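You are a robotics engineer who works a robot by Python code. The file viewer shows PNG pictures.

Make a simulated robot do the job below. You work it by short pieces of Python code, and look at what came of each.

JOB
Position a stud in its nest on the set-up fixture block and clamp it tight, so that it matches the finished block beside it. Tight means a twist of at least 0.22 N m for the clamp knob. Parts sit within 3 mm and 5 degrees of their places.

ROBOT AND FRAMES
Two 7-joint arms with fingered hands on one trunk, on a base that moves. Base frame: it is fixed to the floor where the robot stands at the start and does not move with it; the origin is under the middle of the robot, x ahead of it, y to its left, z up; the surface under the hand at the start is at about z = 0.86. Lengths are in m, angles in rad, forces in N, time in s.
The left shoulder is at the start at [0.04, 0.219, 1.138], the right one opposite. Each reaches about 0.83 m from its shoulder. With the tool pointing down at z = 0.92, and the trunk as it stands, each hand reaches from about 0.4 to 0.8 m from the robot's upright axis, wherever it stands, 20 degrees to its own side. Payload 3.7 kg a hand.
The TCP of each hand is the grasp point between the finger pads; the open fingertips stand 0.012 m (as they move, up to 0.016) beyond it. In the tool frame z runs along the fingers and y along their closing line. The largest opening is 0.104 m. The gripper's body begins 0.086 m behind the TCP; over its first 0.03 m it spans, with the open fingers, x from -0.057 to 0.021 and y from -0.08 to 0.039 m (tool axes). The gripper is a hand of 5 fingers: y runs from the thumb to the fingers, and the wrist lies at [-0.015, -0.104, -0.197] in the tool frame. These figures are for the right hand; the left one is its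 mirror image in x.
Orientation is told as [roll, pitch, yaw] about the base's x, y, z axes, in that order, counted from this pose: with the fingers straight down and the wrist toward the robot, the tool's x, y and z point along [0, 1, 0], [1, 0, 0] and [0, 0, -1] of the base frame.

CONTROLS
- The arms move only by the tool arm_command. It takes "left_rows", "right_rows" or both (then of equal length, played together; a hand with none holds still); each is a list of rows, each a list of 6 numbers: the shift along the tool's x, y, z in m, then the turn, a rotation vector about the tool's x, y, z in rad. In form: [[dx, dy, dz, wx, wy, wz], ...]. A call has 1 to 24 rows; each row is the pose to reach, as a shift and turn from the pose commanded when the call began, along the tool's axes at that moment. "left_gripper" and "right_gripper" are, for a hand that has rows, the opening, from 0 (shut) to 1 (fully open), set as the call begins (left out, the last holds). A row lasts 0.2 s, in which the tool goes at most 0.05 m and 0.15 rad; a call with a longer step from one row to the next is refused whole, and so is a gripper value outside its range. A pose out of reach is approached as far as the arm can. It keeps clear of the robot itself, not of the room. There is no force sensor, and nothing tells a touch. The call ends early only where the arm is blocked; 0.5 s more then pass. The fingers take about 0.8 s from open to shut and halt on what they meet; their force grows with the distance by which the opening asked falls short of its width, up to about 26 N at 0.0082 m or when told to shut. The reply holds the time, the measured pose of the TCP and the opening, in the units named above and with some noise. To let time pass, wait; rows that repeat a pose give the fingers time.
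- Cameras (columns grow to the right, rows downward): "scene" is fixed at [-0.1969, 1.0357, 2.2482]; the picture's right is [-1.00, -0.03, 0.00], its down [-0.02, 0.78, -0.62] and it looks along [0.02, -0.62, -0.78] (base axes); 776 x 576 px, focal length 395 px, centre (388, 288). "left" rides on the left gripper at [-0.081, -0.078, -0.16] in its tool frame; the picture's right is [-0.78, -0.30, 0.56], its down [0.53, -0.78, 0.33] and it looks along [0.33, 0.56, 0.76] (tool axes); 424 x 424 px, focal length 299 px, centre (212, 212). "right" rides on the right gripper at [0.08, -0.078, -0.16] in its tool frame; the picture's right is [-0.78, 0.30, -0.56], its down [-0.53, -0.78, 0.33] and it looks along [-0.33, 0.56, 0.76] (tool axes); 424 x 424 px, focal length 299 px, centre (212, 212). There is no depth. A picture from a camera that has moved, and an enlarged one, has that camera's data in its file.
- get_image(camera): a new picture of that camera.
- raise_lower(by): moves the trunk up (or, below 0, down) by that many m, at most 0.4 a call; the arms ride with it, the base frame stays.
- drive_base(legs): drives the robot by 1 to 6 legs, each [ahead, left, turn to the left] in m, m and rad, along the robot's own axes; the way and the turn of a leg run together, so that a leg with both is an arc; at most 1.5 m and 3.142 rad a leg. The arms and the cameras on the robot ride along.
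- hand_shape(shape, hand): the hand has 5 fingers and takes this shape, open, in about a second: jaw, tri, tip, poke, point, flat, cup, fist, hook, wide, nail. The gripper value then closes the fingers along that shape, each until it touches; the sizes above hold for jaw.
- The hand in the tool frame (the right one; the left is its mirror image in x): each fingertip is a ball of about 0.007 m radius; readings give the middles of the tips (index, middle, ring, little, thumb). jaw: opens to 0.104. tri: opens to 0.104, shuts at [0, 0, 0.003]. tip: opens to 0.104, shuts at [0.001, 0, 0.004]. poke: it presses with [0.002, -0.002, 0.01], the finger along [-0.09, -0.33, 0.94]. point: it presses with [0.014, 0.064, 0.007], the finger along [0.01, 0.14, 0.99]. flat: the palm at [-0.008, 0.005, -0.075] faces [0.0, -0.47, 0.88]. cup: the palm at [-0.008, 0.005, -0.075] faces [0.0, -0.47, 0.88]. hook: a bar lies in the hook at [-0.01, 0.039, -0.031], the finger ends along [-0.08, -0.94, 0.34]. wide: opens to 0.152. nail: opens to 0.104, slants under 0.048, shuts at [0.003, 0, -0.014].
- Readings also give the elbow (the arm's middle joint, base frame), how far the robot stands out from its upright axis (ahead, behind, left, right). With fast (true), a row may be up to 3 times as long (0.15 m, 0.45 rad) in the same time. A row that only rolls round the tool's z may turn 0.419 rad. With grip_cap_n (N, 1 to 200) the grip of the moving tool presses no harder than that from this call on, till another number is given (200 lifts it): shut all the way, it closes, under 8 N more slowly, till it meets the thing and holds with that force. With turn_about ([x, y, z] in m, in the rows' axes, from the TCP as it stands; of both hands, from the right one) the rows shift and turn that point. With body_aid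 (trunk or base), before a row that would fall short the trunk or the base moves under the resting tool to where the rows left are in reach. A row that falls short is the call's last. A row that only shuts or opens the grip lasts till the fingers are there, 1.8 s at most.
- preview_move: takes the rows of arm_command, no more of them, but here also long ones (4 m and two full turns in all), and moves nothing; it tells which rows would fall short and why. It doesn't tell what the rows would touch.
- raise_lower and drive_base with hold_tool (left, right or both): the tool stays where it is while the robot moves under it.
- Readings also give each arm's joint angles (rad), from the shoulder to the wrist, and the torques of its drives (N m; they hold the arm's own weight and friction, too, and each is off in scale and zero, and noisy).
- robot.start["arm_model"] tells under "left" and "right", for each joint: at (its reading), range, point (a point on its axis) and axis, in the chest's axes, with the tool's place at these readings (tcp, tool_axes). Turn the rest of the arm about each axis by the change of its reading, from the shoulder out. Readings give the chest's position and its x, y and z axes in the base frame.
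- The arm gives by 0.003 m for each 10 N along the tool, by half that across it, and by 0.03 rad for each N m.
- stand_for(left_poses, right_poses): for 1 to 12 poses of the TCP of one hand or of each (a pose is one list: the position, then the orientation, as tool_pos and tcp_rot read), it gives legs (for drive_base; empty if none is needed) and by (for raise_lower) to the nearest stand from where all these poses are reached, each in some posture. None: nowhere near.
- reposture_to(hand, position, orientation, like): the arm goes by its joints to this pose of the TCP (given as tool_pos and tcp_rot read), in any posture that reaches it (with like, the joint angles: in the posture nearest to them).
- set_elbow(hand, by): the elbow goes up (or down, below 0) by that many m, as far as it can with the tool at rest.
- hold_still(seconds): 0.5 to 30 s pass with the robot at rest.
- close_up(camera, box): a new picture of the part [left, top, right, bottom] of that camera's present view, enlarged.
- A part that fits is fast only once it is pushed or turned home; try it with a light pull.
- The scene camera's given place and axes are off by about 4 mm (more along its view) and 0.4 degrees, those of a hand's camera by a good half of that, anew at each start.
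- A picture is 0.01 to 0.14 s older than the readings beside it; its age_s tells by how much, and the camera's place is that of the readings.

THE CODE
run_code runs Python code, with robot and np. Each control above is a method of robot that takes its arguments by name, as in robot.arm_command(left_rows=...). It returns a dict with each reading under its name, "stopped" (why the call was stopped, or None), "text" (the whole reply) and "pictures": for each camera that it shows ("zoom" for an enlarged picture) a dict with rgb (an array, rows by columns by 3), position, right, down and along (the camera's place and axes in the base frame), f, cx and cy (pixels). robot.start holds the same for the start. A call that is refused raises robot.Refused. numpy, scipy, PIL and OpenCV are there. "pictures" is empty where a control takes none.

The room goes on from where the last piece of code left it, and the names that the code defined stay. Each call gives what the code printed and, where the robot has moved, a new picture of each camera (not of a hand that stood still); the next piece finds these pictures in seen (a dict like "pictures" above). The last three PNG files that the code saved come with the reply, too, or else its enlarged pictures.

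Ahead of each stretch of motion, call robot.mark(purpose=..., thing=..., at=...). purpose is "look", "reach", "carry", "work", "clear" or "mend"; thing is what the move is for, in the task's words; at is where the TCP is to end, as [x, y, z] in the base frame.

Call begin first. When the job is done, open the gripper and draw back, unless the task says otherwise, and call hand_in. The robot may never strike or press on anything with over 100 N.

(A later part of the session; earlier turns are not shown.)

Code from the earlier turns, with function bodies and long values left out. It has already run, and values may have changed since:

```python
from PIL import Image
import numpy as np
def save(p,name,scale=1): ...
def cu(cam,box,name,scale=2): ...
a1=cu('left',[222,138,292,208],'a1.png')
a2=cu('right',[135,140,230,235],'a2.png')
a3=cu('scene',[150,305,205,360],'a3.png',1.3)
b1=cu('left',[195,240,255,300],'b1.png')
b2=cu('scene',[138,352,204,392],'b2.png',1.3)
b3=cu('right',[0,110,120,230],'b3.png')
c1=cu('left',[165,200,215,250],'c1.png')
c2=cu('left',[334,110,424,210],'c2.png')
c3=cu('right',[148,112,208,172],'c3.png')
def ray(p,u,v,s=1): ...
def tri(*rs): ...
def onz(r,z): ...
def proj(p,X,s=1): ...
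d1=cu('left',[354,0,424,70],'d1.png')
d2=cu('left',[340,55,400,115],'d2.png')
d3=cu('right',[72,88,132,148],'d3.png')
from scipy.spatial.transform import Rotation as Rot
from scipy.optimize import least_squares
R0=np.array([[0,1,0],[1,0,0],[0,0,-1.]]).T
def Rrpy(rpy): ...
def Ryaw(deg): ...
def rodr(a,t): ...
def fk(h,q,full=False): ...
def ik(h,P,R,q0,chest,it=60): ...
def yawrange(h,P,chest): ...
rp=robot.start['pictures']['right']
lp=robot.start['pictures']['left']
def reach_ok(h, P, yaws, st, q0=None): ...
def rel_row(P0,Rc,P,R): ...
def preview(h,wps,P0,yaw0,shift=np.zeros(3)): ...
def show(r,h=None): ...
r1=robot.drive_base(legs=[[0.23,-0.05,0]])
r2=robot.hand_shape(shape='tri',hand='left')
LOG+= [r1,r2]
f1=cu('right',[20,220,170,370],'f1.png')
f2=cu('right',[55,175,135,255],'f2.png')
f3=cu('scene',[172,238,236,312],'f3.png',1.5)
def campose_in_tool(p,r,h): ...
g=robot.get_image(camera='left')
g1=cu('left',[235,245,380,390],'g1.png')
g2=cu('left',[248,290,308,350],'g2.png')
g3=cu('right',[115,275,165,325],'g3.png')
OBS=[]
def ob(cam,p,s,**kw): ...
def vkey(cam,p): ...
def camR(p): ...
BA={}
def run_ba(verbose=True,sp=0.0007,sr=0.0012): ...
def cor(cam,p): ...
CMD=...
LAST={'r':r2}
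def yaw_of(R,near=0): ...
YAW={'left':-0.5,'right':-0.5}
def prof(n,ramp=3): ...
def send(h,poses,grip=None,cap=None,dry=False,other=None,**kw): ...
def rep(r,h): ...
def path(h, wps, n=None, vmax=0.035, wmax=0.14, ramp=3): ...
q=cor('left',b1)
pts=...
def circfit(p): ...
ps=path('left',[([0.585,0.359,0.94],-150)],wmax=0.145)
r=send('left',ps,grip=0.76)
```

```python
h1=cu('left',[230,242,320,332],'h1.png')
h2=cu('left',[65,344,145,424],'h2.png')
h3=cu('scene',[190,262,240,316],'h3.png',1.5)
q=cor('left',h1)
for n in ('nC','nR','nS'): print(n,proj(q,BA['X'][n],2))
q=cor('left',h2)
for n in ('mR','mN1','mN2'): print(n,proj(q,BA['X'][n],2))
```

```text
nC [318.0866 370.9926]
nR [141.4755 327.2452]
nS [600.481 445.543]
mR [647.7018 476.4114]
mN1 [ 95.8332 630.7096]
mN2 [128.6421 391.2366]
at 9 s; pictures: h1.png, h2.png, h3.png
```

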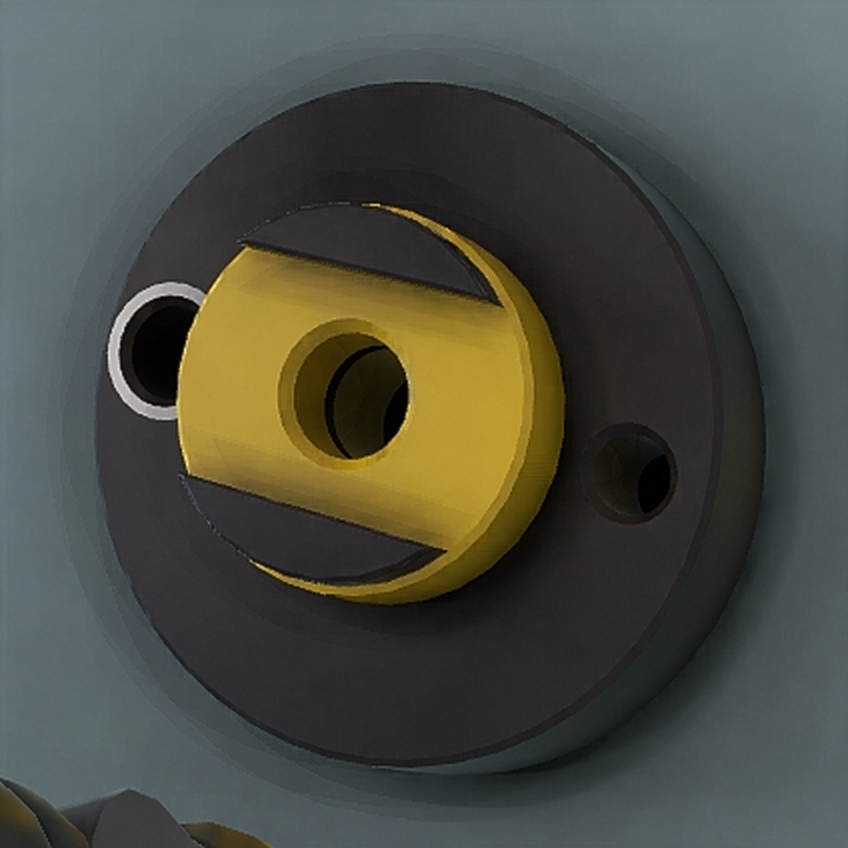

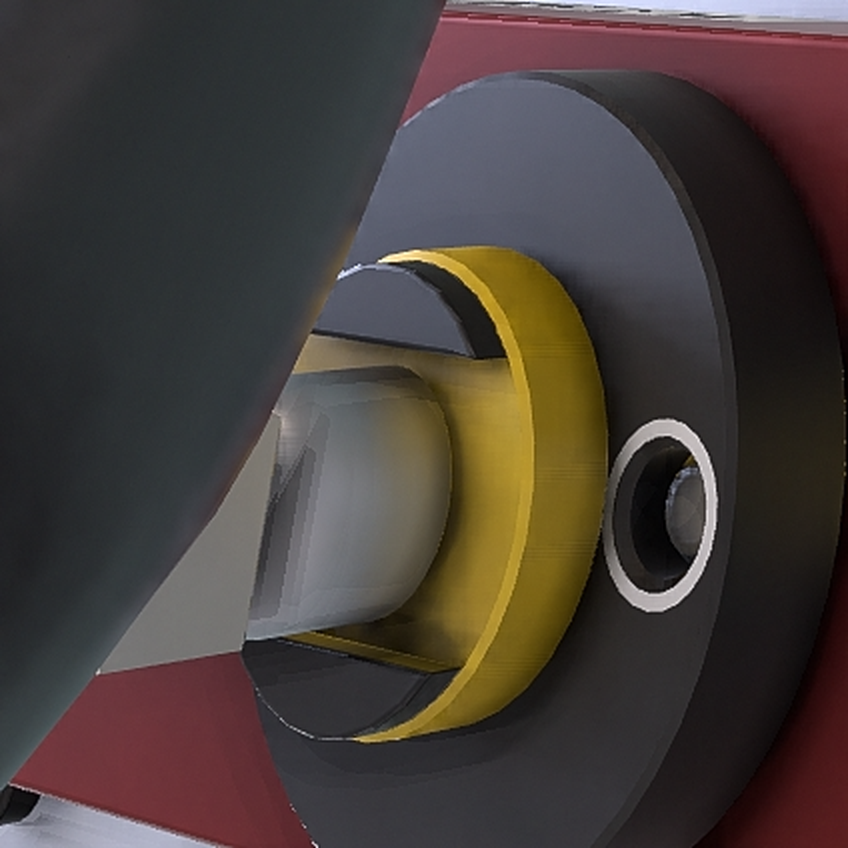

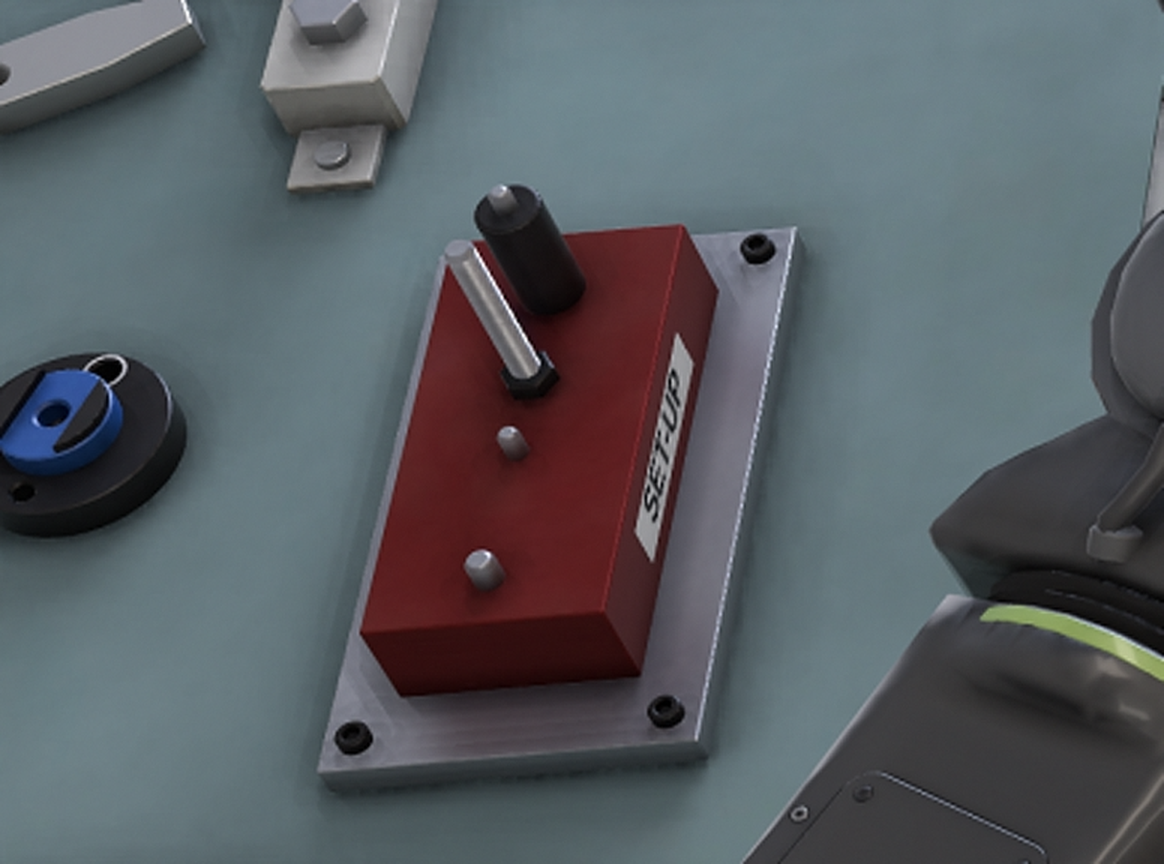

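```python
ob('left',h1,2,nC=(345,394),nR=(167,350),nS=(630,473))
ob('left',h2,2,mR=(661,515),mN1=(99,674))
ob('scene',h3,1.5,pinB=(480,559),pinS=(508,434),post=(458,251),heel=(499,191),bFL=(361,633),bNL=(605,611),sFL=(352,735),sNL=(665,708),sNR=(758,245))
run_ba(verbose=['nC','nR','nS','pinB','pinS','post','heel','bFL','bNL','kT','stH','stM','mpNR'])
from PIL import ImageDraw
def overlay(p,q,curves,name,s=2):
    im=Image.fromarray(p['rgb'].astype(np.uint8)).resize((p['rgb'].shape[1]*s,p['rgb'].shape[0]*s),Image.LANCZOS);d=ImageDraw.Draw(im)
    for c,col in curves:
        uv=[tuple(proj(q,X,s)) for X in c]
        if len(uv)==1: d.ellipse([uv[0][0]-2,uv[0][1]-2,uv[0][0]+2,uv[0][1]+2],fill=col)
        else: d.line(uv,fill=col,width=1)
    im.save(name)
def circ(C,r,n=(0,0,1),N=60):
    n=np.array(n,float);n/=np.linalg.norm(n);a=np.cross(n,[1,0.1,0.2]);a/=np.linalg.norm(a);b=np.cross(n,a)
    t=np.linspace(0,2*np.pi,N+1);return np.array(C)+r*(np.outer(np.cos(t),a)+np.outer(np.sin(t),b))
MOUNT={'left':(np.array([-0.081,-0.078,-0.160]),np.array([[-0.7774,-0.2950,0.5555],[0.5335,-0.7770,0.3340],[0.3332,0.5561,0.7614]]).T),
       'right':(np.array([0.080,-0.078,-0.160]),np.array([[-0.7774,0.2950,-0.5555],[-0.5335,-0.7770,0.3340],[-0.3332,0.5561,0.7614]]).T)}
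def toolcam(h,p):
    P,R=MOUNT[h];U,_,Vt=np.linalg.svd(R);R=U@Vt;he=BA['he'][h];P=P+R@he[:3];R=R@Rot.from_rotvec(he[3:]).as_matrix()
    q=dict(p);q.update(position=P,right=R[:,0],down=R[:,1],along=R[:,2]);return q
i1=cu('left',[170,175,240,245],'i1.png');q=toolcam('left',i1)
ft=np.array(LAST['r']['left_fingertips'])
overlay(i1,q,[(circ(f,0.007,f-q['position']),'red') for f in ft[:2]],'i1.png')
i2=cu('left',[215,310,285,380],'i2.png');q=toolcam('left',i2)
overlay(i2,q,[(circ(f,0.007,f-q['position']),'red') for f in ft[4:]],'i2.png')
```

```text
rms px 0.7346487267906575
left [-0.0029  0.0006  0.0021  0.0033 -0.0048 -0.0011] [0.0016 0.0012 0.0017 0.0023 0.0029 0.0023]
right [ 0.0014  0.0009 -0.     -0.0026  0.0006 -0.0008] [0.0018 0.0016 0.0017 0.0029 0.003  0.0027]
scene [-0.001   0.0004  0.001  -0.0047 -0.0022  0.0046] [0.0032 0.0035 0.0046 0.0022 0.0021 0.0027]
nC [0.5864 0.3604 0.8799] [0.0007 0.0008 0.0025]
nR [0.5825 0.3391 0.872 ] [0.0006 0.0008 0.0025]
nS [0.59   0.3818 0.8717] [0.0007 0.0008 0.0026]
pinB [0.5965 0.0439 0.9105] [0.001  0.0009 0.0024]
pinS [0.602  0.0015 0.9099] [0.001  0.001  0.0025]
post [ 0.6053 -0.0228  0.9576] [0.0011 0.0011 0.0024]
heel [ 0.6088 -0.0545  0.9447] [0.0012 0.0012 0.0025]
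bFL [0.626  0.0617 0.9004] [0.001  0.0009 0.0024]
bNL [0.5628 0.0542 0.9019] [0.0012 0.001  0.0028]
kT [0.7217 0.4015 0.8878] [0.001  0.0009 0.0027]
stH [ 0.8415 -0.1388  0.8735] [0.0017 0.0014 0.0029]
stM [ 0.8142 -0.1553  0.8732] [0.0016 0.0015 0.0029]
mpNR [0.6492 0.1171 0.8691] [0.0009 0.001  0.0028]
at 9 s; pictures: i1.png, i2.png
```

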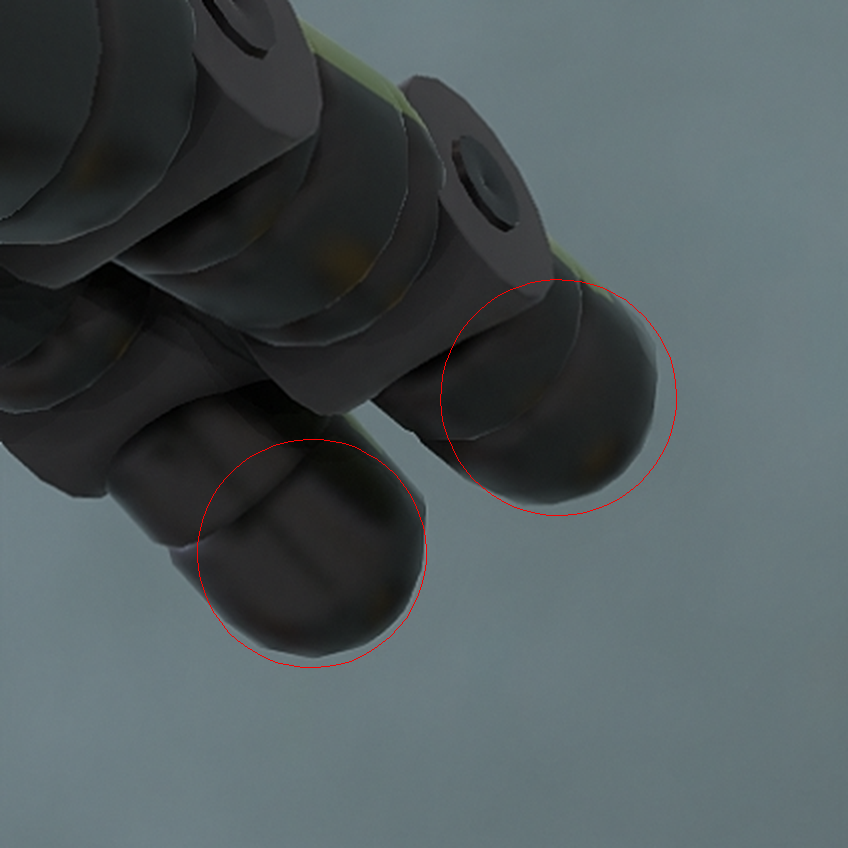

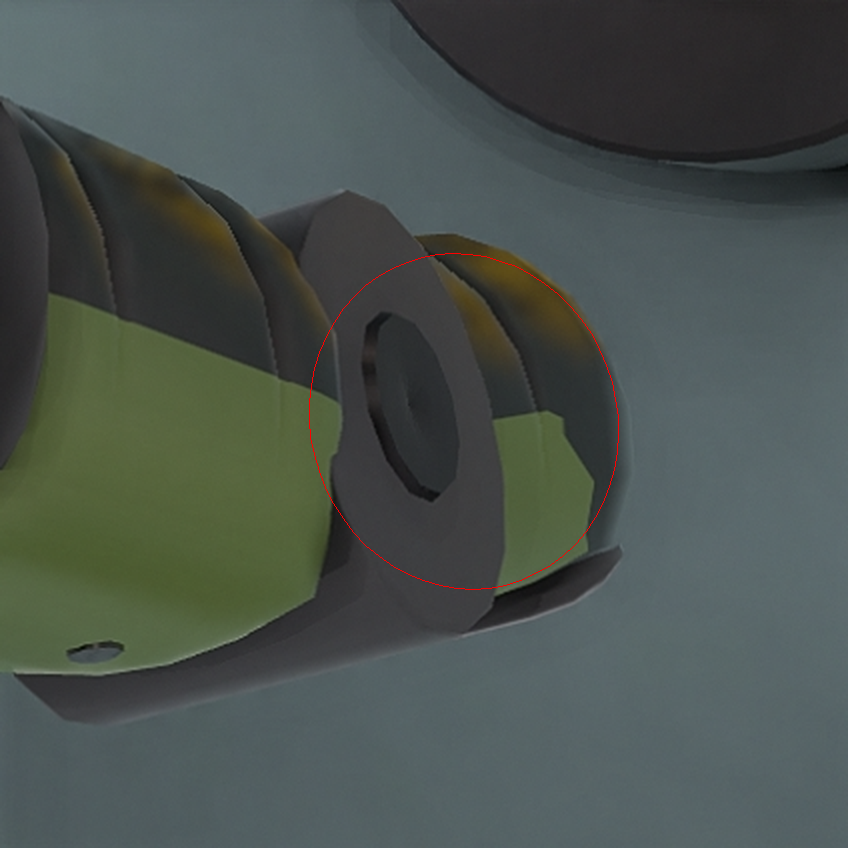

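```python
def tcp_from_view(h,p):
    q=cor(h,p);t=toolcam(h,p);Rw=camR(q)@camR(t).T
    return q['position']-Rw@t['position'],Rw
Pv,Rv=tcp_from_view('left',h1);print('tcp by view',Pv,'off',Pv-CMD['left'][0],Rot.from_matrix(Rv@CMD['left'][1].T).as_rotvec())
off=0.5*(Pv-CMD['left'][0])+0.5*(np.array(LAST['r']['left_tool_pos'])-CMD['left'][0])
tgt=np.array([0.5863,0.3604,0.8720])-off;print(tgt)
r=send('left',path('left',[(tgt,-150)],vmax=0.022))
j1=cu('left',[160,165,300,305],'j1.png')
```

```text
tcp by view [0.5865 0.3572 0.939 ] off [ 0.0015 -0.0018 -0.001 ] [-0.0029  0.0059 -0.0029]
[0.5858 0.3622 0.8728]
t=10.4 stop=None left pos [0.5845 0.3562 0.8798] dP(mm) [-1.3 -6.   7. ] dR(mrad) [ 11.1 -21.3  -1. ] yaw -150.1 open 0.0805
at 10 s; pictures: scene, left, j1.png
```

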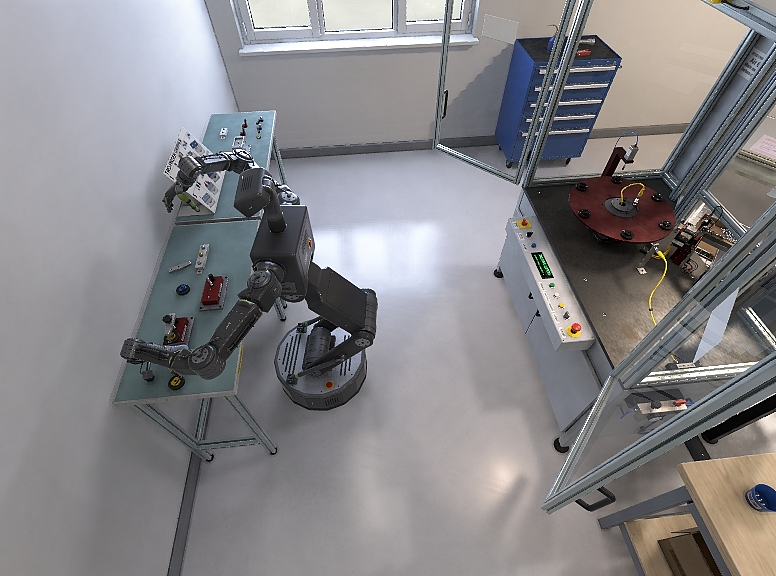

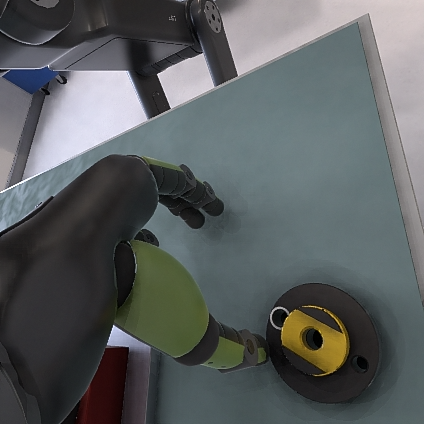

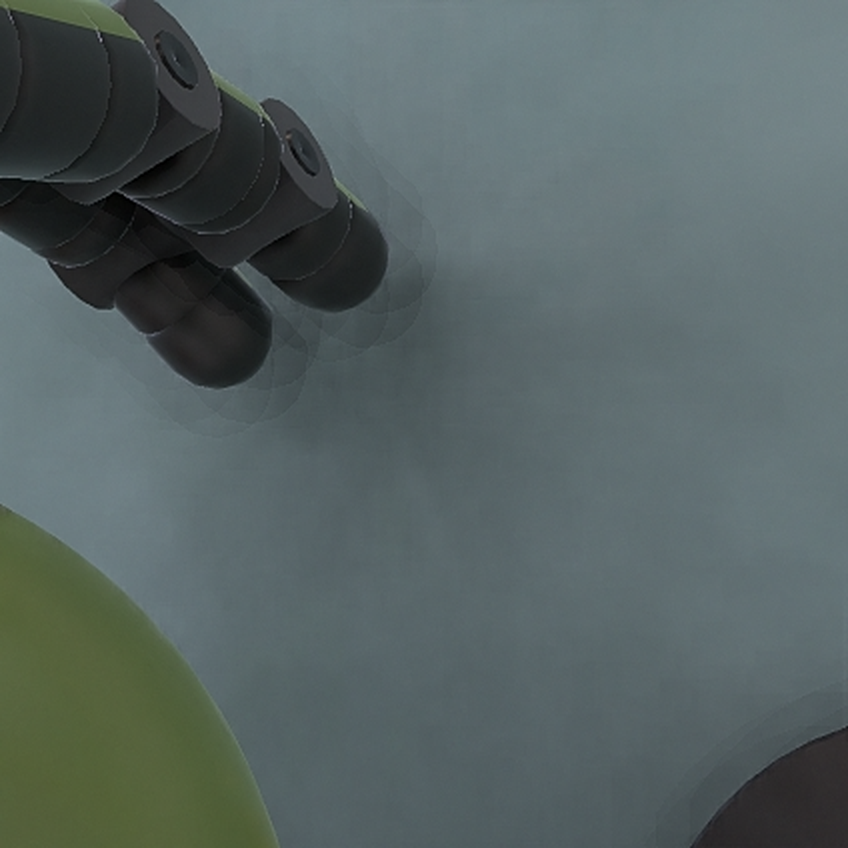

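```python
print(r['text']);print(LOG[-2]['text'])
k1=cu('scene',[110,300,230,410],'k1.png',1.5)
k2=cu('left',[255,274,395,414],'k2.png')
print(seen['left']['position'],seen['left']['age_s'],k2['position'])
```

```text
time: 10.4
left_tool_pos: [0.5845, 0.3562, 0.8798]
left_tcp_rot: [0.001, 0.024, -2.619]
left_opening: 0.0805
left_shape: tri
left_fingertips: [[-0.0095, 0.0455, 0.0038], [0.0095, 0.0464, 0.0038], [0.0246, -0.0072, -0.0557], [0.0361, -0.0079, -0.0614], [-0.0014, -0.0499, 0.0036]]
left_joint angles: [1.379, 1.227, -1.517, 1.503, 1.972, -1.868, -2.295]
left_joint torques: [6.21, 1.85, 1.45, 0.03, -0.32, 0.63, -0.21]
left_elbow: [0.3937, 0.4606, 1.1205]
right_tool_pos: [0.6893, -0.2191, 1.16]
right_tcp_rot: [0.0, 0.003, -0.009]
right_opening: 0.1036
right_shape: jaw
right_fingertips: [[0.0067, 0.0578, 0.0021], [-0.0106, 0.0591, 0.0041], [-0.0278, 0.0586, -0.0002], [-0.0431, 0.0571, -0.0184], [-0.0001, -0.0586, 0.0019]]
right_joint angles: [1.85, 0.75, -1.169, 1.906, 1.363, -1.791, 1.08]
right_joint torques: [13.29, -1.45, 5.22, -2.44, -0.76, 0.34, -0.05]
right_elbow: [0.5003, -0.4736, 1.2199]
left joints allow a turn about the tool's z of: [0.873, -4.887]
trunk travel left (down, up): [-0.375, 0.096]
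robot x, y, heading: [0.2283, -0.0507, -0.008]
stands out: [0.539, 0.358, 0.569, 0.496]
chest position: [0.2262, -0.0514, 1.1416]
chest axes: [[1.0, -0.0068, 0.0002], [0.0068, 1.0, 0.0008], [-0.0002, -0.0008, 1.0]]
time: 8.7
left_tool_pos: [0.5844, 0.3573, 0.9394]
left_tcp_rot: [-0.002, -0.007, -2.62]
left_opening: 0.0804
left_shape: tri
left_fingertips: [[-0.0095, 0.0455, 0.0038], [0.0095, 0.0464, 0.0038], [0.0246, -0.0072, -0.0557], [0.0361, -0.0079, -0.0614], [-0.0008, -0.0473, 0.003]]
left_joint angles: [1.487, 1.232, -1.466, 1.511, 2.049, -2.026, -2.21]
left_joint torques: [11.64, 0.37, 4.9, 0.48, 0.5, -0.42, 0.04]
left_elbow: [0.3951, 0.4596, 1.1326]
right_tool_pos: [0.691, -0.2158, 1.1603]
right_tcp_rot: [-0.002, 0.003, -0.009]
right_opening: 0.1036
right_shape: jaw
right_fingertips: [[0.0067, 0.0578, 0.0021], [-0.0106, 0.0591, 0.0041], [-0.0278, 0.0586, -0.0002], [-0.0431, 0.0571, -0.0184], [-0.0001, -0.0586, 0.0019]]
right_joint angles: [1.857, 0.747, -1.166, 1.901, 1.368, -1.798, 1.079]
right_joint torques: [13.34, -1.14, 5.09, -2.47, -0.79, 0.36, -0.05]
right_elbow: [0.4943, -0.4725, 1.2158]
left joints allow a turn about the tool's z of: [0.873, -4.014]
trunk travel left (down, up): [-0.375, 0.096]
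robot x, y, heading: [0.2283, -0.0506, -0.008]
stands out: [0.54, 0.358, 0.573, 0.493]
chest position: [0.2291, -0.0502, 1.1392]
chest axes: [[1.0, -0.007, -0.0017], [0.007, 1.0, -0.001], [0.0017, 0.001, 1.0]]
[0.6098 0.4645 1.0419] 0.027 [0.6098 0.4645 1.0419]
at 10 s; pictures: k1.png, k2.png
```

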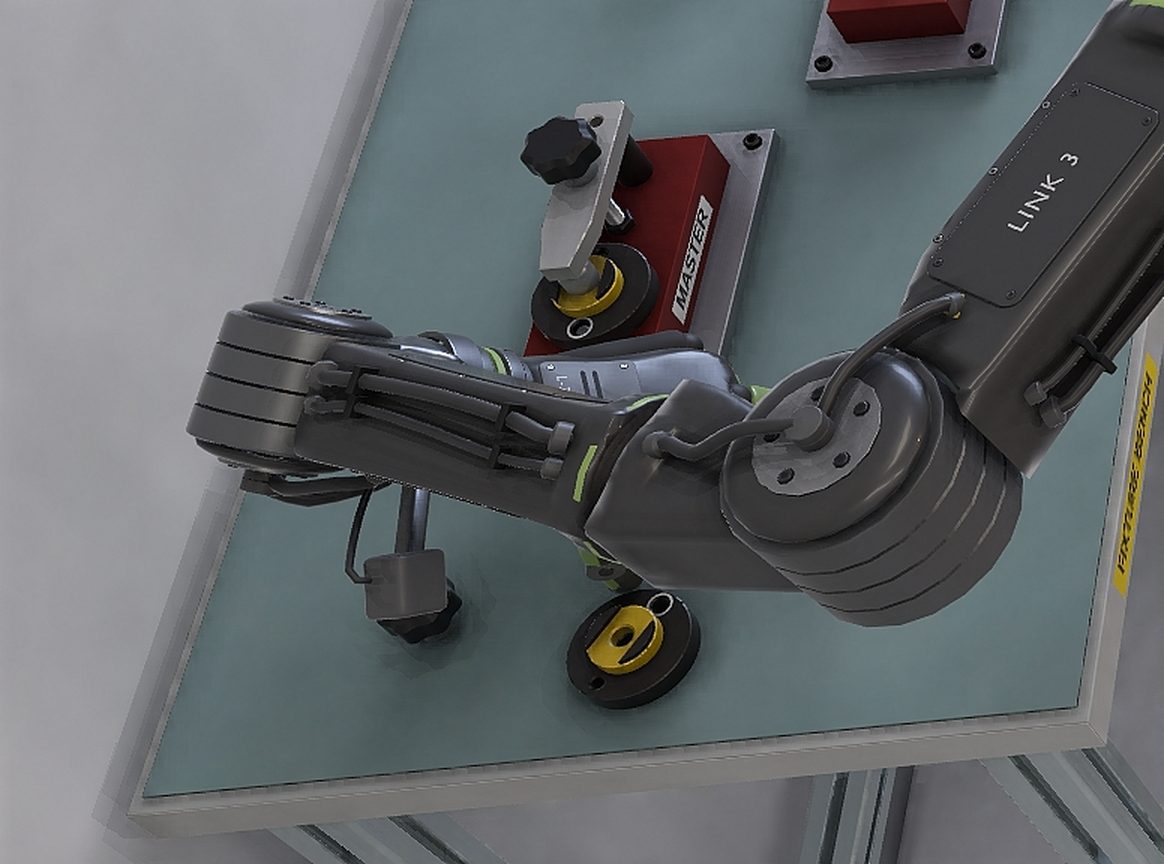

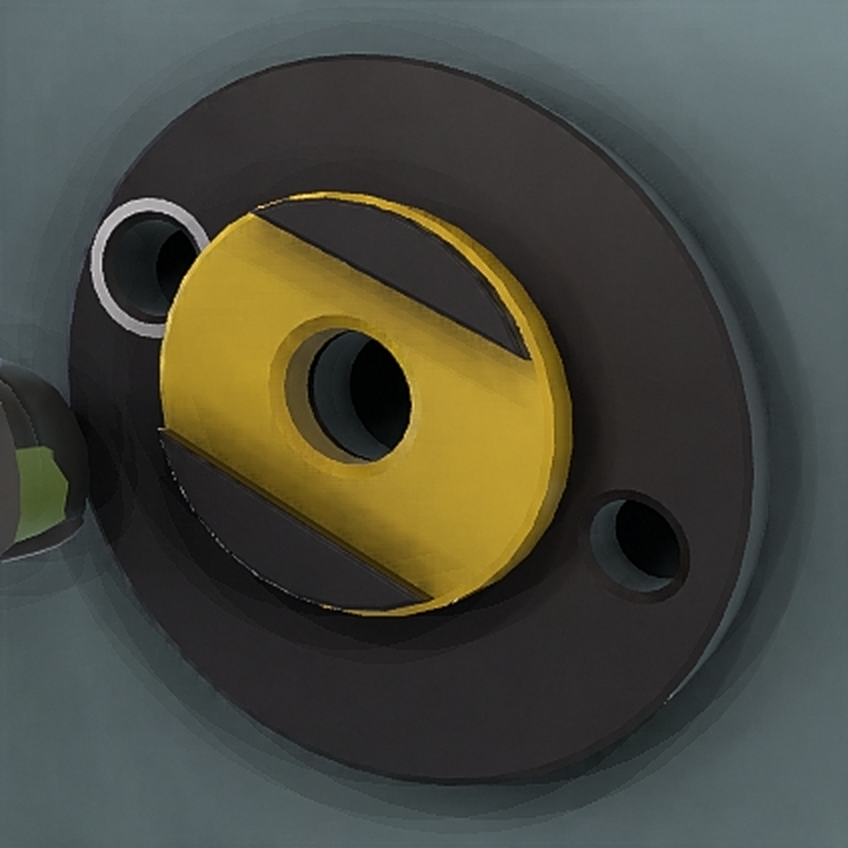

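```python
ob('left',k2,2,n2C=(346,396),n2R=(153,267),n2S=(634,546))
ob('scene',k1,1.5,n2C=(623,636),n2R=(660,603),n2S=(597,683),mH=(597,121),mR=(579,328),mK=(556,141))
run_ba(verbose=['n2C','n2R','n2S','nC','nR','nS'])
X=BA['X'];d=X['n2R']-X['n2S'];ang=np.degrees(np.arctan2(d[1],d[0]));print('nest angle',ang)
d=X['pinB']-X['pinS'];print('pin angle',np.degrees(np.arctan2(d[1],d[0])))
print('knob',proj(cor('scene',k1),X['kT'],1.5))
```

```text
rms px 0.7214138300194249
left [-0.0029  0.0007  0.0021  0.0033 -0.0047 -0.0011] [0.0015 0.0012 0.0017 0.0023 0.0029 0.0023]
right [ 0.0014  0.0009 -0.     -0.0027  0.0006 -0.0009] [0.0018 0.0016 0.0017 0.0029 0.003  0.0027]
scene [-0.0009  0.0006  0.0009 -0.0046 -0.0021  0.0045] [0.0032 0.0035 0.0045 0.0022 0.0021 0.0027]
n2C [0.6196 0.4134 0.8788] [0.0011 0.0014 0.0041]
n2R [0.6116 0.3937 0.8724] [0.001  0.0015 0.0039]
n2S [0.6274 0.4337 0.8717] [0.0012 0.0011 0.0043]
nC [0.5863 0.3604 0.8797] [0.0006 0.0008 0.0025]
nR [0.5824 0.3391 0.8719] [0.0006 0.0007 0.0025]
nS [0.59   0.3817 0.8716] [0.0007 0.0008 0.0025]
nest angle -111.63823743354538
pin angle 97.39232349597015
knob [411.7097 599.9953]
at 10 s; pictures: none, as the robot has not moved
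```

```python
robot.mark(purpose='mend',thing='yellow nest',at=[0.6195,0.4135,0.872])
ps=path('left',[([0.5850,0.3590,0.912],-150),([0.6190,0.4150,0.912],-159),([0.6190,0.4150,0.897],-159)],vmax=0.018)
print(len(ps),[p.round(3).tolist() for p,_ in ps])
pv=send('left',ps,dry=True)
if 'every row' in pv['text']:
    r=send('left',ps);print(r['left_joint angles'],r['left_joint torques'],r['left_fingertips'])
    l1=cu('left',[190,205,320,335],'l1.png')
```

```text
9 [[0.586, 0.362, 0.877], [0.586, 0.361, 0.886], [0.586, 0.361, 0.899], [0.593, 0.372, 0.91], [0.602, 0.386, 0.912], [0.611, 0.401, 0.911], [0.617, 0.412, 0.909], [0.619, 0.415, 0.901], [0.619, 0.415, 0.897]]
every row is in reach
left fingertips at the last pose, as now bent (base frame): [[0.572, 0.405, 0.894], [0.578, 0.388, 0.894], [0.633, 0.393, 0.952], [0.639, 0.382, 0.958], [0.663, 0.432, 0.894]]
t=12.7 stop=None left pos [0.6187 0.412  0.8976] dP(mm) [-0.3 -3.   0.6] dR(mrad) [-7.   1.6  3.1] yaw -158.8 open 0.0804
[1.538, 1.11, -1.703, 1.196, 1.918, -1.991, -2.642] [12.83, 0.55, 4.4, 0.08, 0.26, -0.54, 0.04] [[-0.0095, 0.0455, 0.0038], [0.0095, 0.0464, 0.0038], [0.0246, -0.0072, -0.0557], [0.0361, -0.0079, -0.0614], [-0.0006, -0.0469, 0.0032]]
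at 13 s; pictures: scene, left, l1.png
```

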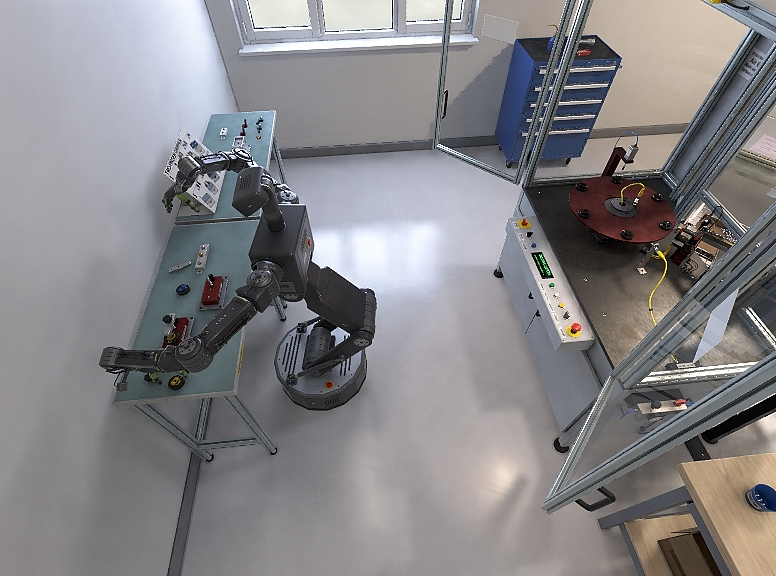

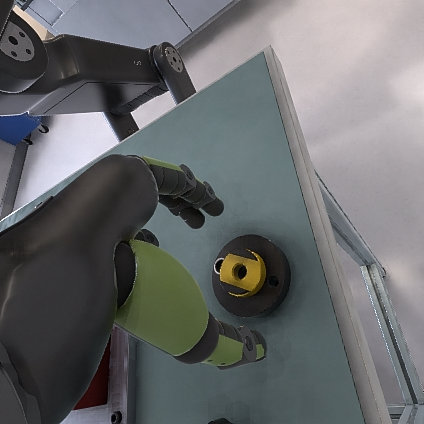

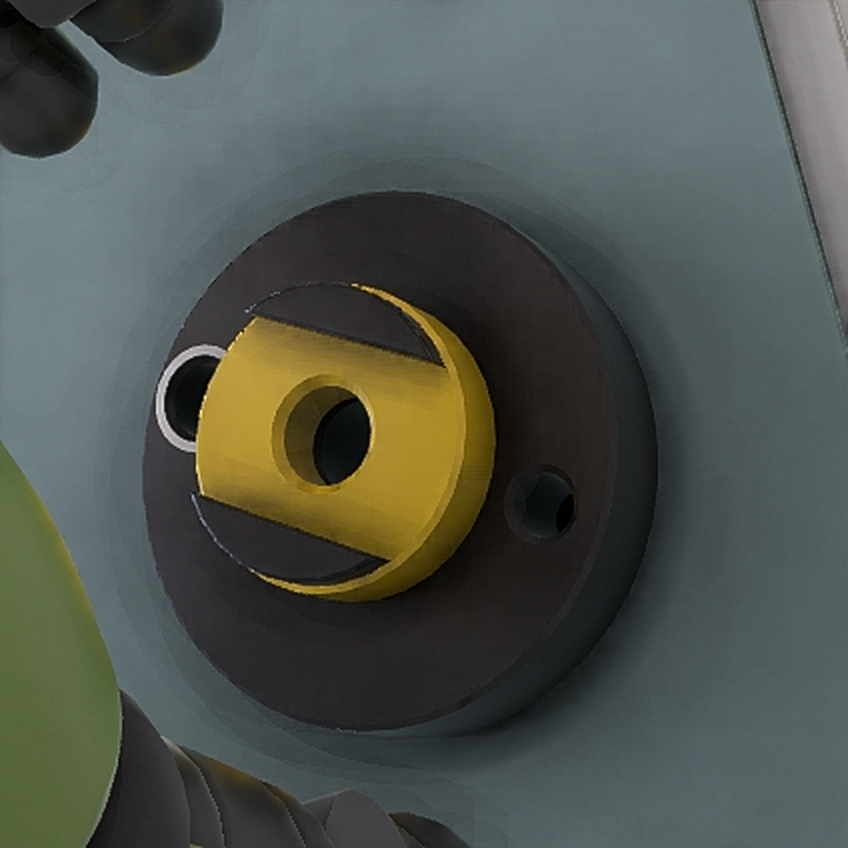

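```python
ob('left',l1,2,n2C=(324,434),n2R=(201,398),n2S=(541,503))
run_ba(verbose=['n2C','n2R','n2S'])
Pv,Rv=tcp_from_view('left',l1);print('tcp by view',Pv,'off',Pv-CMD['left'][0],Rot.from_matrix(Rv@CMD['left'][1].T).as_rotvec())
X=BA['X'];c=(X['n2R']+X['n2S'])/4+X['n2C']/2
dl=np.r_[c[:2]-Pv[:2],0.8725-Pv[2]];print(dl)
tgt=CMD['left'][0]+dl
robot.mark(purpose='reach',thing='yellow nest',at=[float(c[0]),float(c[1]),0.8725])
r=send('left',path('left',[(tgt,-159)],n=3));print(r['left_joint torques'],r['left_fingertips'])
m1=cu('left',[150,175,300,325],'m1.png')
```

```text
rms px 0.717660122889426
left [-0.0029  0.0006  0.0021  0.0032 -0.005  -0.0012] [0.0015 0.0011 0.0017 0.0023 0.0028 0.0023]
right [ 0.0014  0.0009  0.     -0.0026  0.0006 -0.0009] [0.0018 0.0016 0.0017 0.0029 0.003  0.0027]
scene [-0.0008  0.0005  0.0008 -0.0046 -0.0022  0.0044] [0.0032 0.0035 0.0044 0.0022 0.0021 0.0027]
n2C [0.6192 0.414  0.8799] [0.0008 0.001  0.0028]
n2R [0.6113 0.3939 0.8723] [0.0007 0.0011 0.0029]
n2S [0.6271 0.4341 0.8722] [0.0008 0.0009 0.0028]
tcp by view [0.6203 0.4112 0.8971] off [ 0.0013 -0.0038  0.0001] [-0.0078 -0.0005  0.0024]
[-0.001   0.0028 -0.0246]
t=13.5 stop=None left pos [0.6162 0.4156 0.8723] dP(mm) [-1.8 -2.2 -0.1] dR(mrad) [-7.8  3.4  3.1] yaw -158.8 open 0.0804
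[13.48, 1.7, 4.01, 0.21, 0.2, -0.57, 0.03] [[-0.0095, 0.0455, 0.0038], [0.0095, 0.0464, 0.0038], [0.0246, -0.0072, -0.0557], [0.0361, -0.0079, -0.0614], [-0.0006, -0.0469, 0.0032]]
at 14 s; pictures: scene, left, m1.png
```

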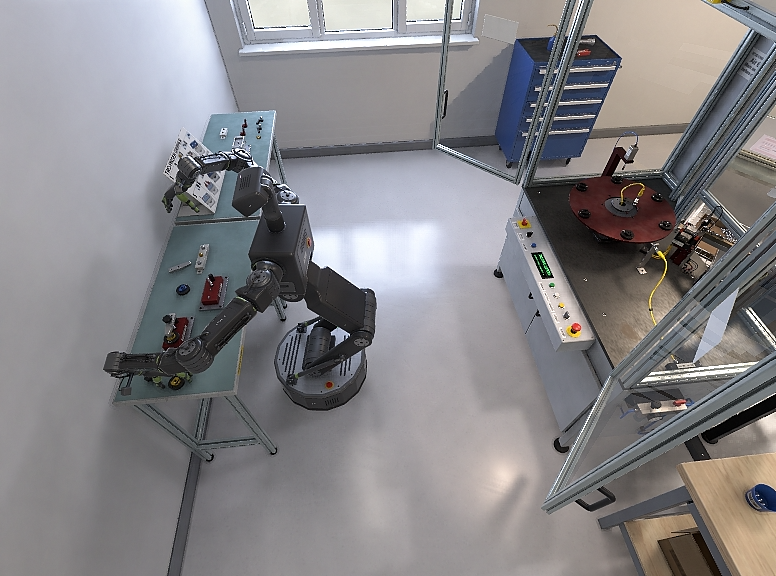

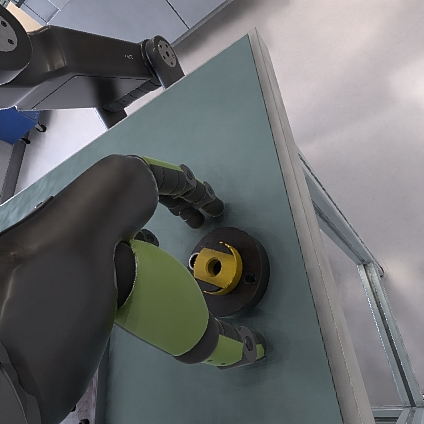

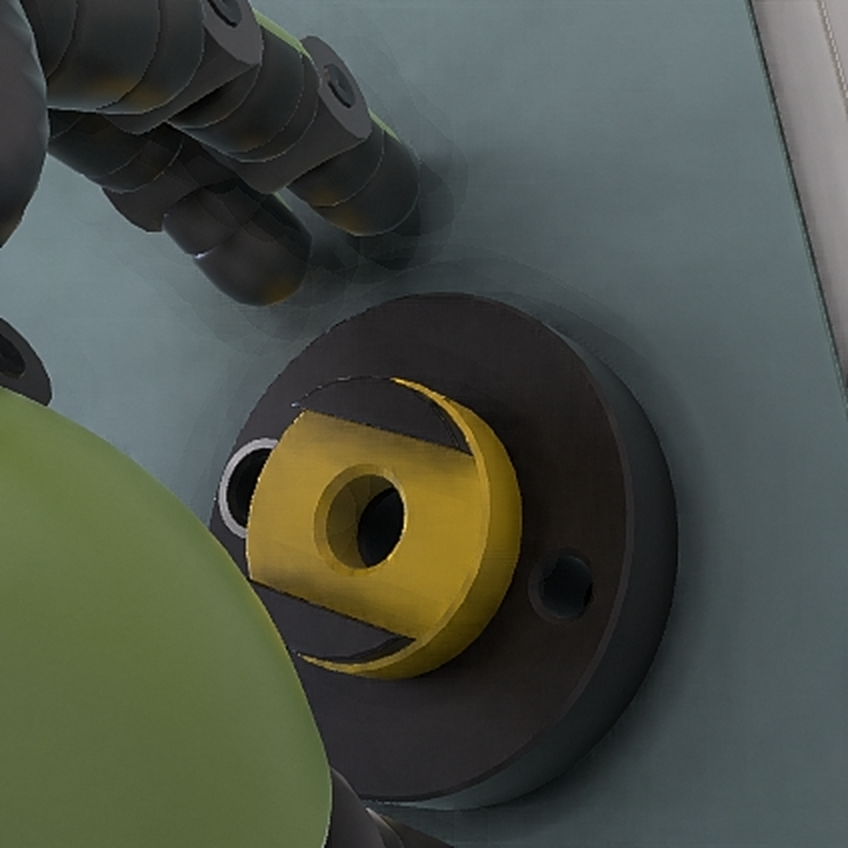

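```python
ob('left',m1,2,n2C=(360,518),n2S=(562,585))
run_ba(verbose=['n2C','n2R','n2S'])
Pv,Rv=tcp_from_view('left',m1);print('tcp',Pv)
for n in ('n2C','n2R','n2S'): print(n,Rv.T@(BA['X'][n]-Pv))
def hold(h,n=1): return [(CMD[h][0].copy(),CMD[h][1].copy())]*n
r=send('left',hold('left'),grip=0,cap=18);print(r['left_joint torques'],r['left_fingertips'])
m2=cu('left',[150,185,300,335],'m2.png')
```

```text
rms px 0.7156857886953883
left [-0.0029  0.0006  0.002   0.0032 -0.0051 -0.0012] [0.0015 0.0011 0.0017 0.0023 0.0028 0.0023]
right [ 0.0014  0.0008  0.     -0.0025  0.0005 -0.0008] [0.0018 0.0016 0.0017 0.0029 0.003  0.0026]
scene [-0.0009  0.0004  0.001  -0.0047 -0.0023  0.0045] [0.0032 0.0035 0.0043 0.0022 0.0021 0.0026]
n2C [0.6191 0.4142 0.8806] [0.0007 0.001  0.0026]
n2R [0.6112 0.3941 0.8729] [0.0007 0.0011 0.0027]
n2S [0.6269 0.4341 0.8726] [0.0007 0.0009 0.0026]
tcp [0.6185 0.4146 0.8712]
n2C [ 0.0006 -0.0003 -0.0094]
n2R [ 0.0164  0.0142 -0.0014]
n2S [-0.0152 -0.0149 -0.0016]
t=15.6 stop=None left pos [0.6159 0.4155 0.8724] dP(mm) [-2.1 -2.3 -0. ] dR(mrad) [-7.   1.6  3.1] yaw -158.8 open 0.0478
[12.34, 1.51, 4.08, 0.28, 0.2, -0.32, 0.02] [[-0.0088, 0.0288, 0.0038], [0.0084, 0.0302, 0.0038], [0.025, -0.0085, -0.0596], [0.0364, -0.008, -0.0658], [0.0009, -0.036, 0.0029]]
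at 16 s; pictures: scene, left, m2.png
```

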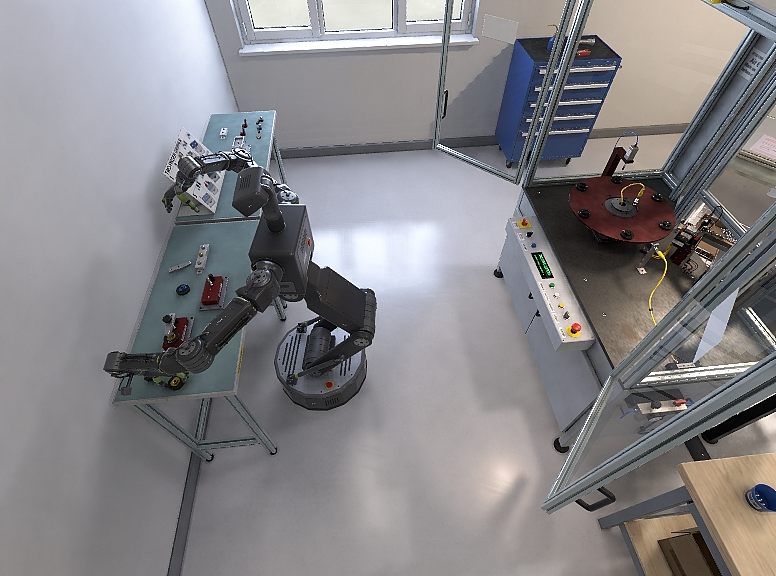

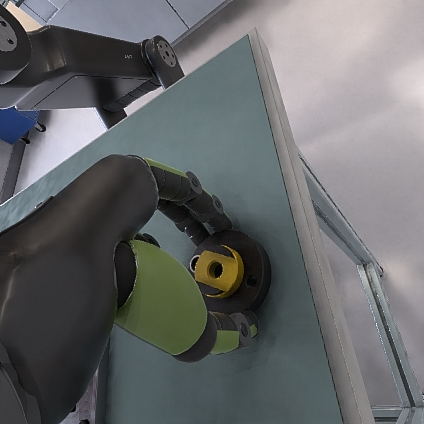

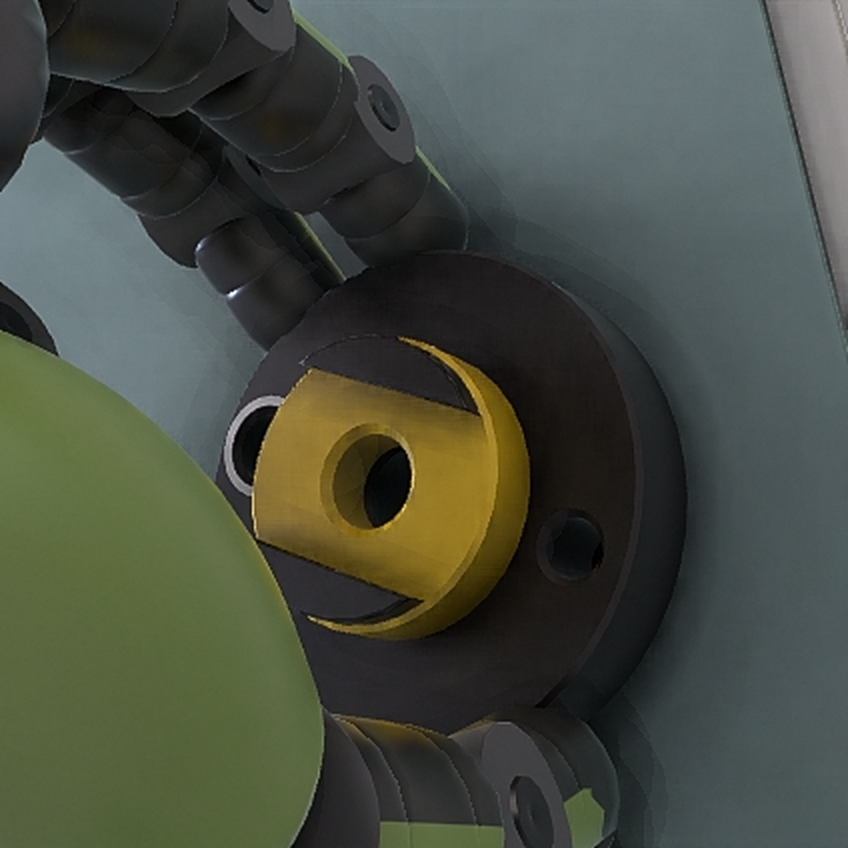

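```python
robot.mark(purpose='carry',thing='yellow nest',at=[0.599,0.023,0.911])
P=CMD['left'][0]
ps=path('left',[([P[0],P[1],0.905],-159),([0.60,0.37,0.975],-118)],vmax=0.03,ramp=2);print(len(ps))
pv=send('left',ps,dry=True)
r=send('left',ps);print(r['left_fingertips'])
m3=cu('left',[150,185,300,335],'m3.png')
if r['stopped'] is None and abs(r['left_opening']-0.0478)<0.003:
    ps=path('left',[([0.575,0.22,1.03],-50),([0.599,0.023,1.0],50)],wmax=0.145);print(len(ps))
    pv=send('left',ps,dry=True)
    if 'every row' in pv['text']:
        r=send('left',ps);print(r['left_joint angles'],r['left_fingertips'])
        m4=cu('left',[150,185,300,335],'m4.png')
```

```text
8
every row is in reach
left fingertips at the last pose, as now bent (base frame): [[0.577, 0.347, 0.972], [0.593, 0.338, 0.972], [0.625, 0.364, 1.036], [0.635, 0.359, 1.041], [0.616, 0.4, 0.972]]
t=17.7 stop=None left pos [0.5975 0.369  0.9741] dP(mm) [-2.5 -1.  -0.9] dR(mrad) [-1.7  3.2  3.5] yaw -117.8 open 0.047
[[-0.0088, 0.0288, 0.0038], [0.0089, 0.0288, 0.0041], [0.025, -0.0045, -0.0651], [0.0369, -0.0062, -0.0693], [0.0009, -0.036, 0.0029]]
24
left hand would fall short: row 15, 16, 17 (row 15: joint 4 at its end (1 is at the shoulder); short by 0.007 m and 0.07 rad; another posture of the arm reaches the last pose; with body_aid the robot looks for a place from which the rows are in reach)
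left fingertips at the last pose, as now bent (base frame): [[0.624, 0.038, 0.997], [0.61, 0.049, 0.997], [0.576, 0.034, 1.066], [0.566, 0.041, 1.071], [0.575, -0.006, 0.998]]
at 18 s; pictures: scene, left, m3.png
```

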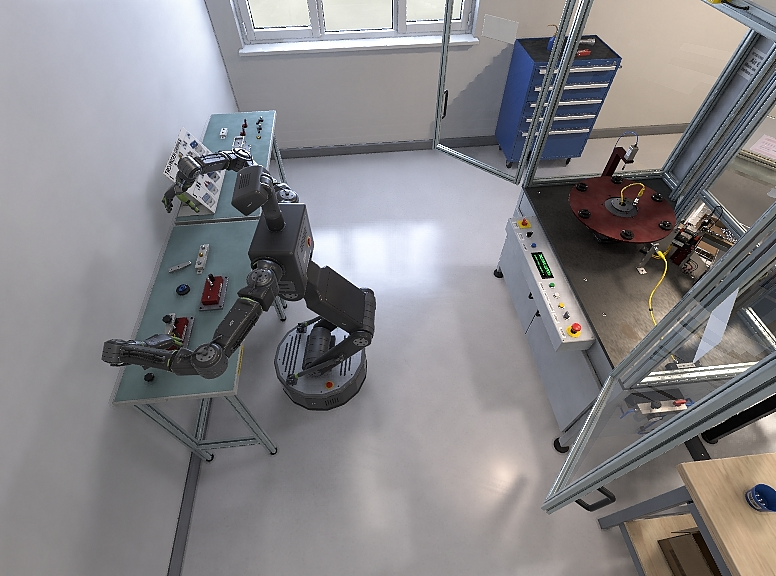

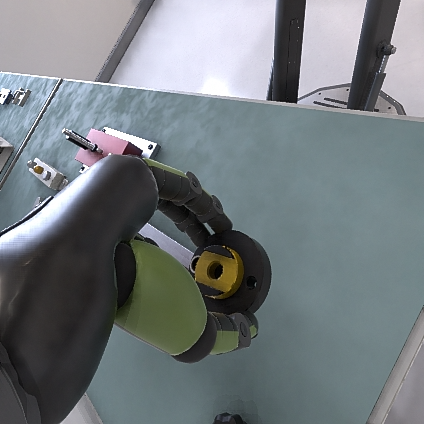

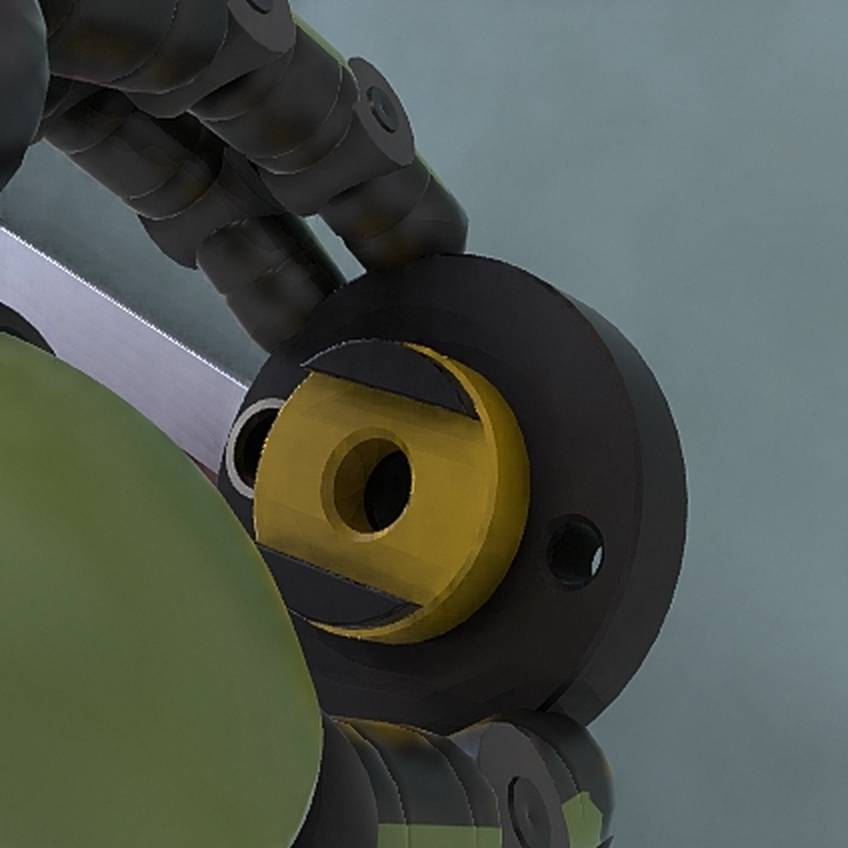

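```python
ps=path('left',[([0.625,0.24,1.04],-58),([0.615,0.10,1.03],10),([0.599,0.023,1.0],50)],wmax=0.145);print(len(ps),[p.round(3).tolist() for p,_ in ps])
pv=send('left',ps,dry=True)
if 'every row' in pv['text'] and len(ps)<=24:
    r=send('left',ps);print(r['left_joint angles'],r['left_fingertips'])
    m4=cu('left',[150,185,300,335],'m4.png')
    m5=cu('left',[230,215,380,365],'m5.png')
```

```text
24 [[0.601, 0.366, 0.977], [0.603, 0.357, 0.982], [0.605, 0.344, 0.988], [0.608, 0.327, 0.997], [0.612, 0.309, 1.005], [0.615, 0.292, 1.013], [0.617, 0.275, 1.02], [0.619, 0.258, 1.026], [0.621, 0.241, 1.03], [0.621, 0.224, 1.033], [0.621, 0.207, 1.035], [0.621, 0.191, 1.036], [0.62, 0.174, 1.035], [0.619, 0.158, 1.034], [0.618, 0.141, 1.032], [0.616, 0.125, 1.03], [0.614, 0.109, 1.028], [0.612, 0.093, 1.024], [0.61, 0.077, 1.02], [0.607, 0.062, 1.015], [0.604, 0.046, 1.009], [0.601, 0.035, 1.005], [0.6, 0.027, 1.002], [0.599, 0.023, 1.0]]
every row is in reach
left fingertips at the last pose, as now bent (base frame): [[0.624, 0.038, 0.997], [0.61, 0.049, 0.997], [0.576, 0.034, 1.066], [0.566, 0.041, 1.071], [0.575, -0.006, 0.998]]
t=23.0 stop=None left pos [0.598  0.0185 1.0019] dP(mm) [-1.  -4.5  1.9] dR(mrad) [-3.1  2.6  0.3] yaw 50.0 open 0.0471
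[2.035, 0.258, -1.831, 2.126, 1.592, -1.801, 2.648] [[-0.0088, 0.0288, 0.0038], [0.0089, 0.0288, 0.0041], [0.025, -0.0045, -0.0651], [0.0369, -0.0062, -0.0693], [0.0009, -0.036, 0.0029]]
at 23 s; pictures: scene, left, m4.png, m5.png
```

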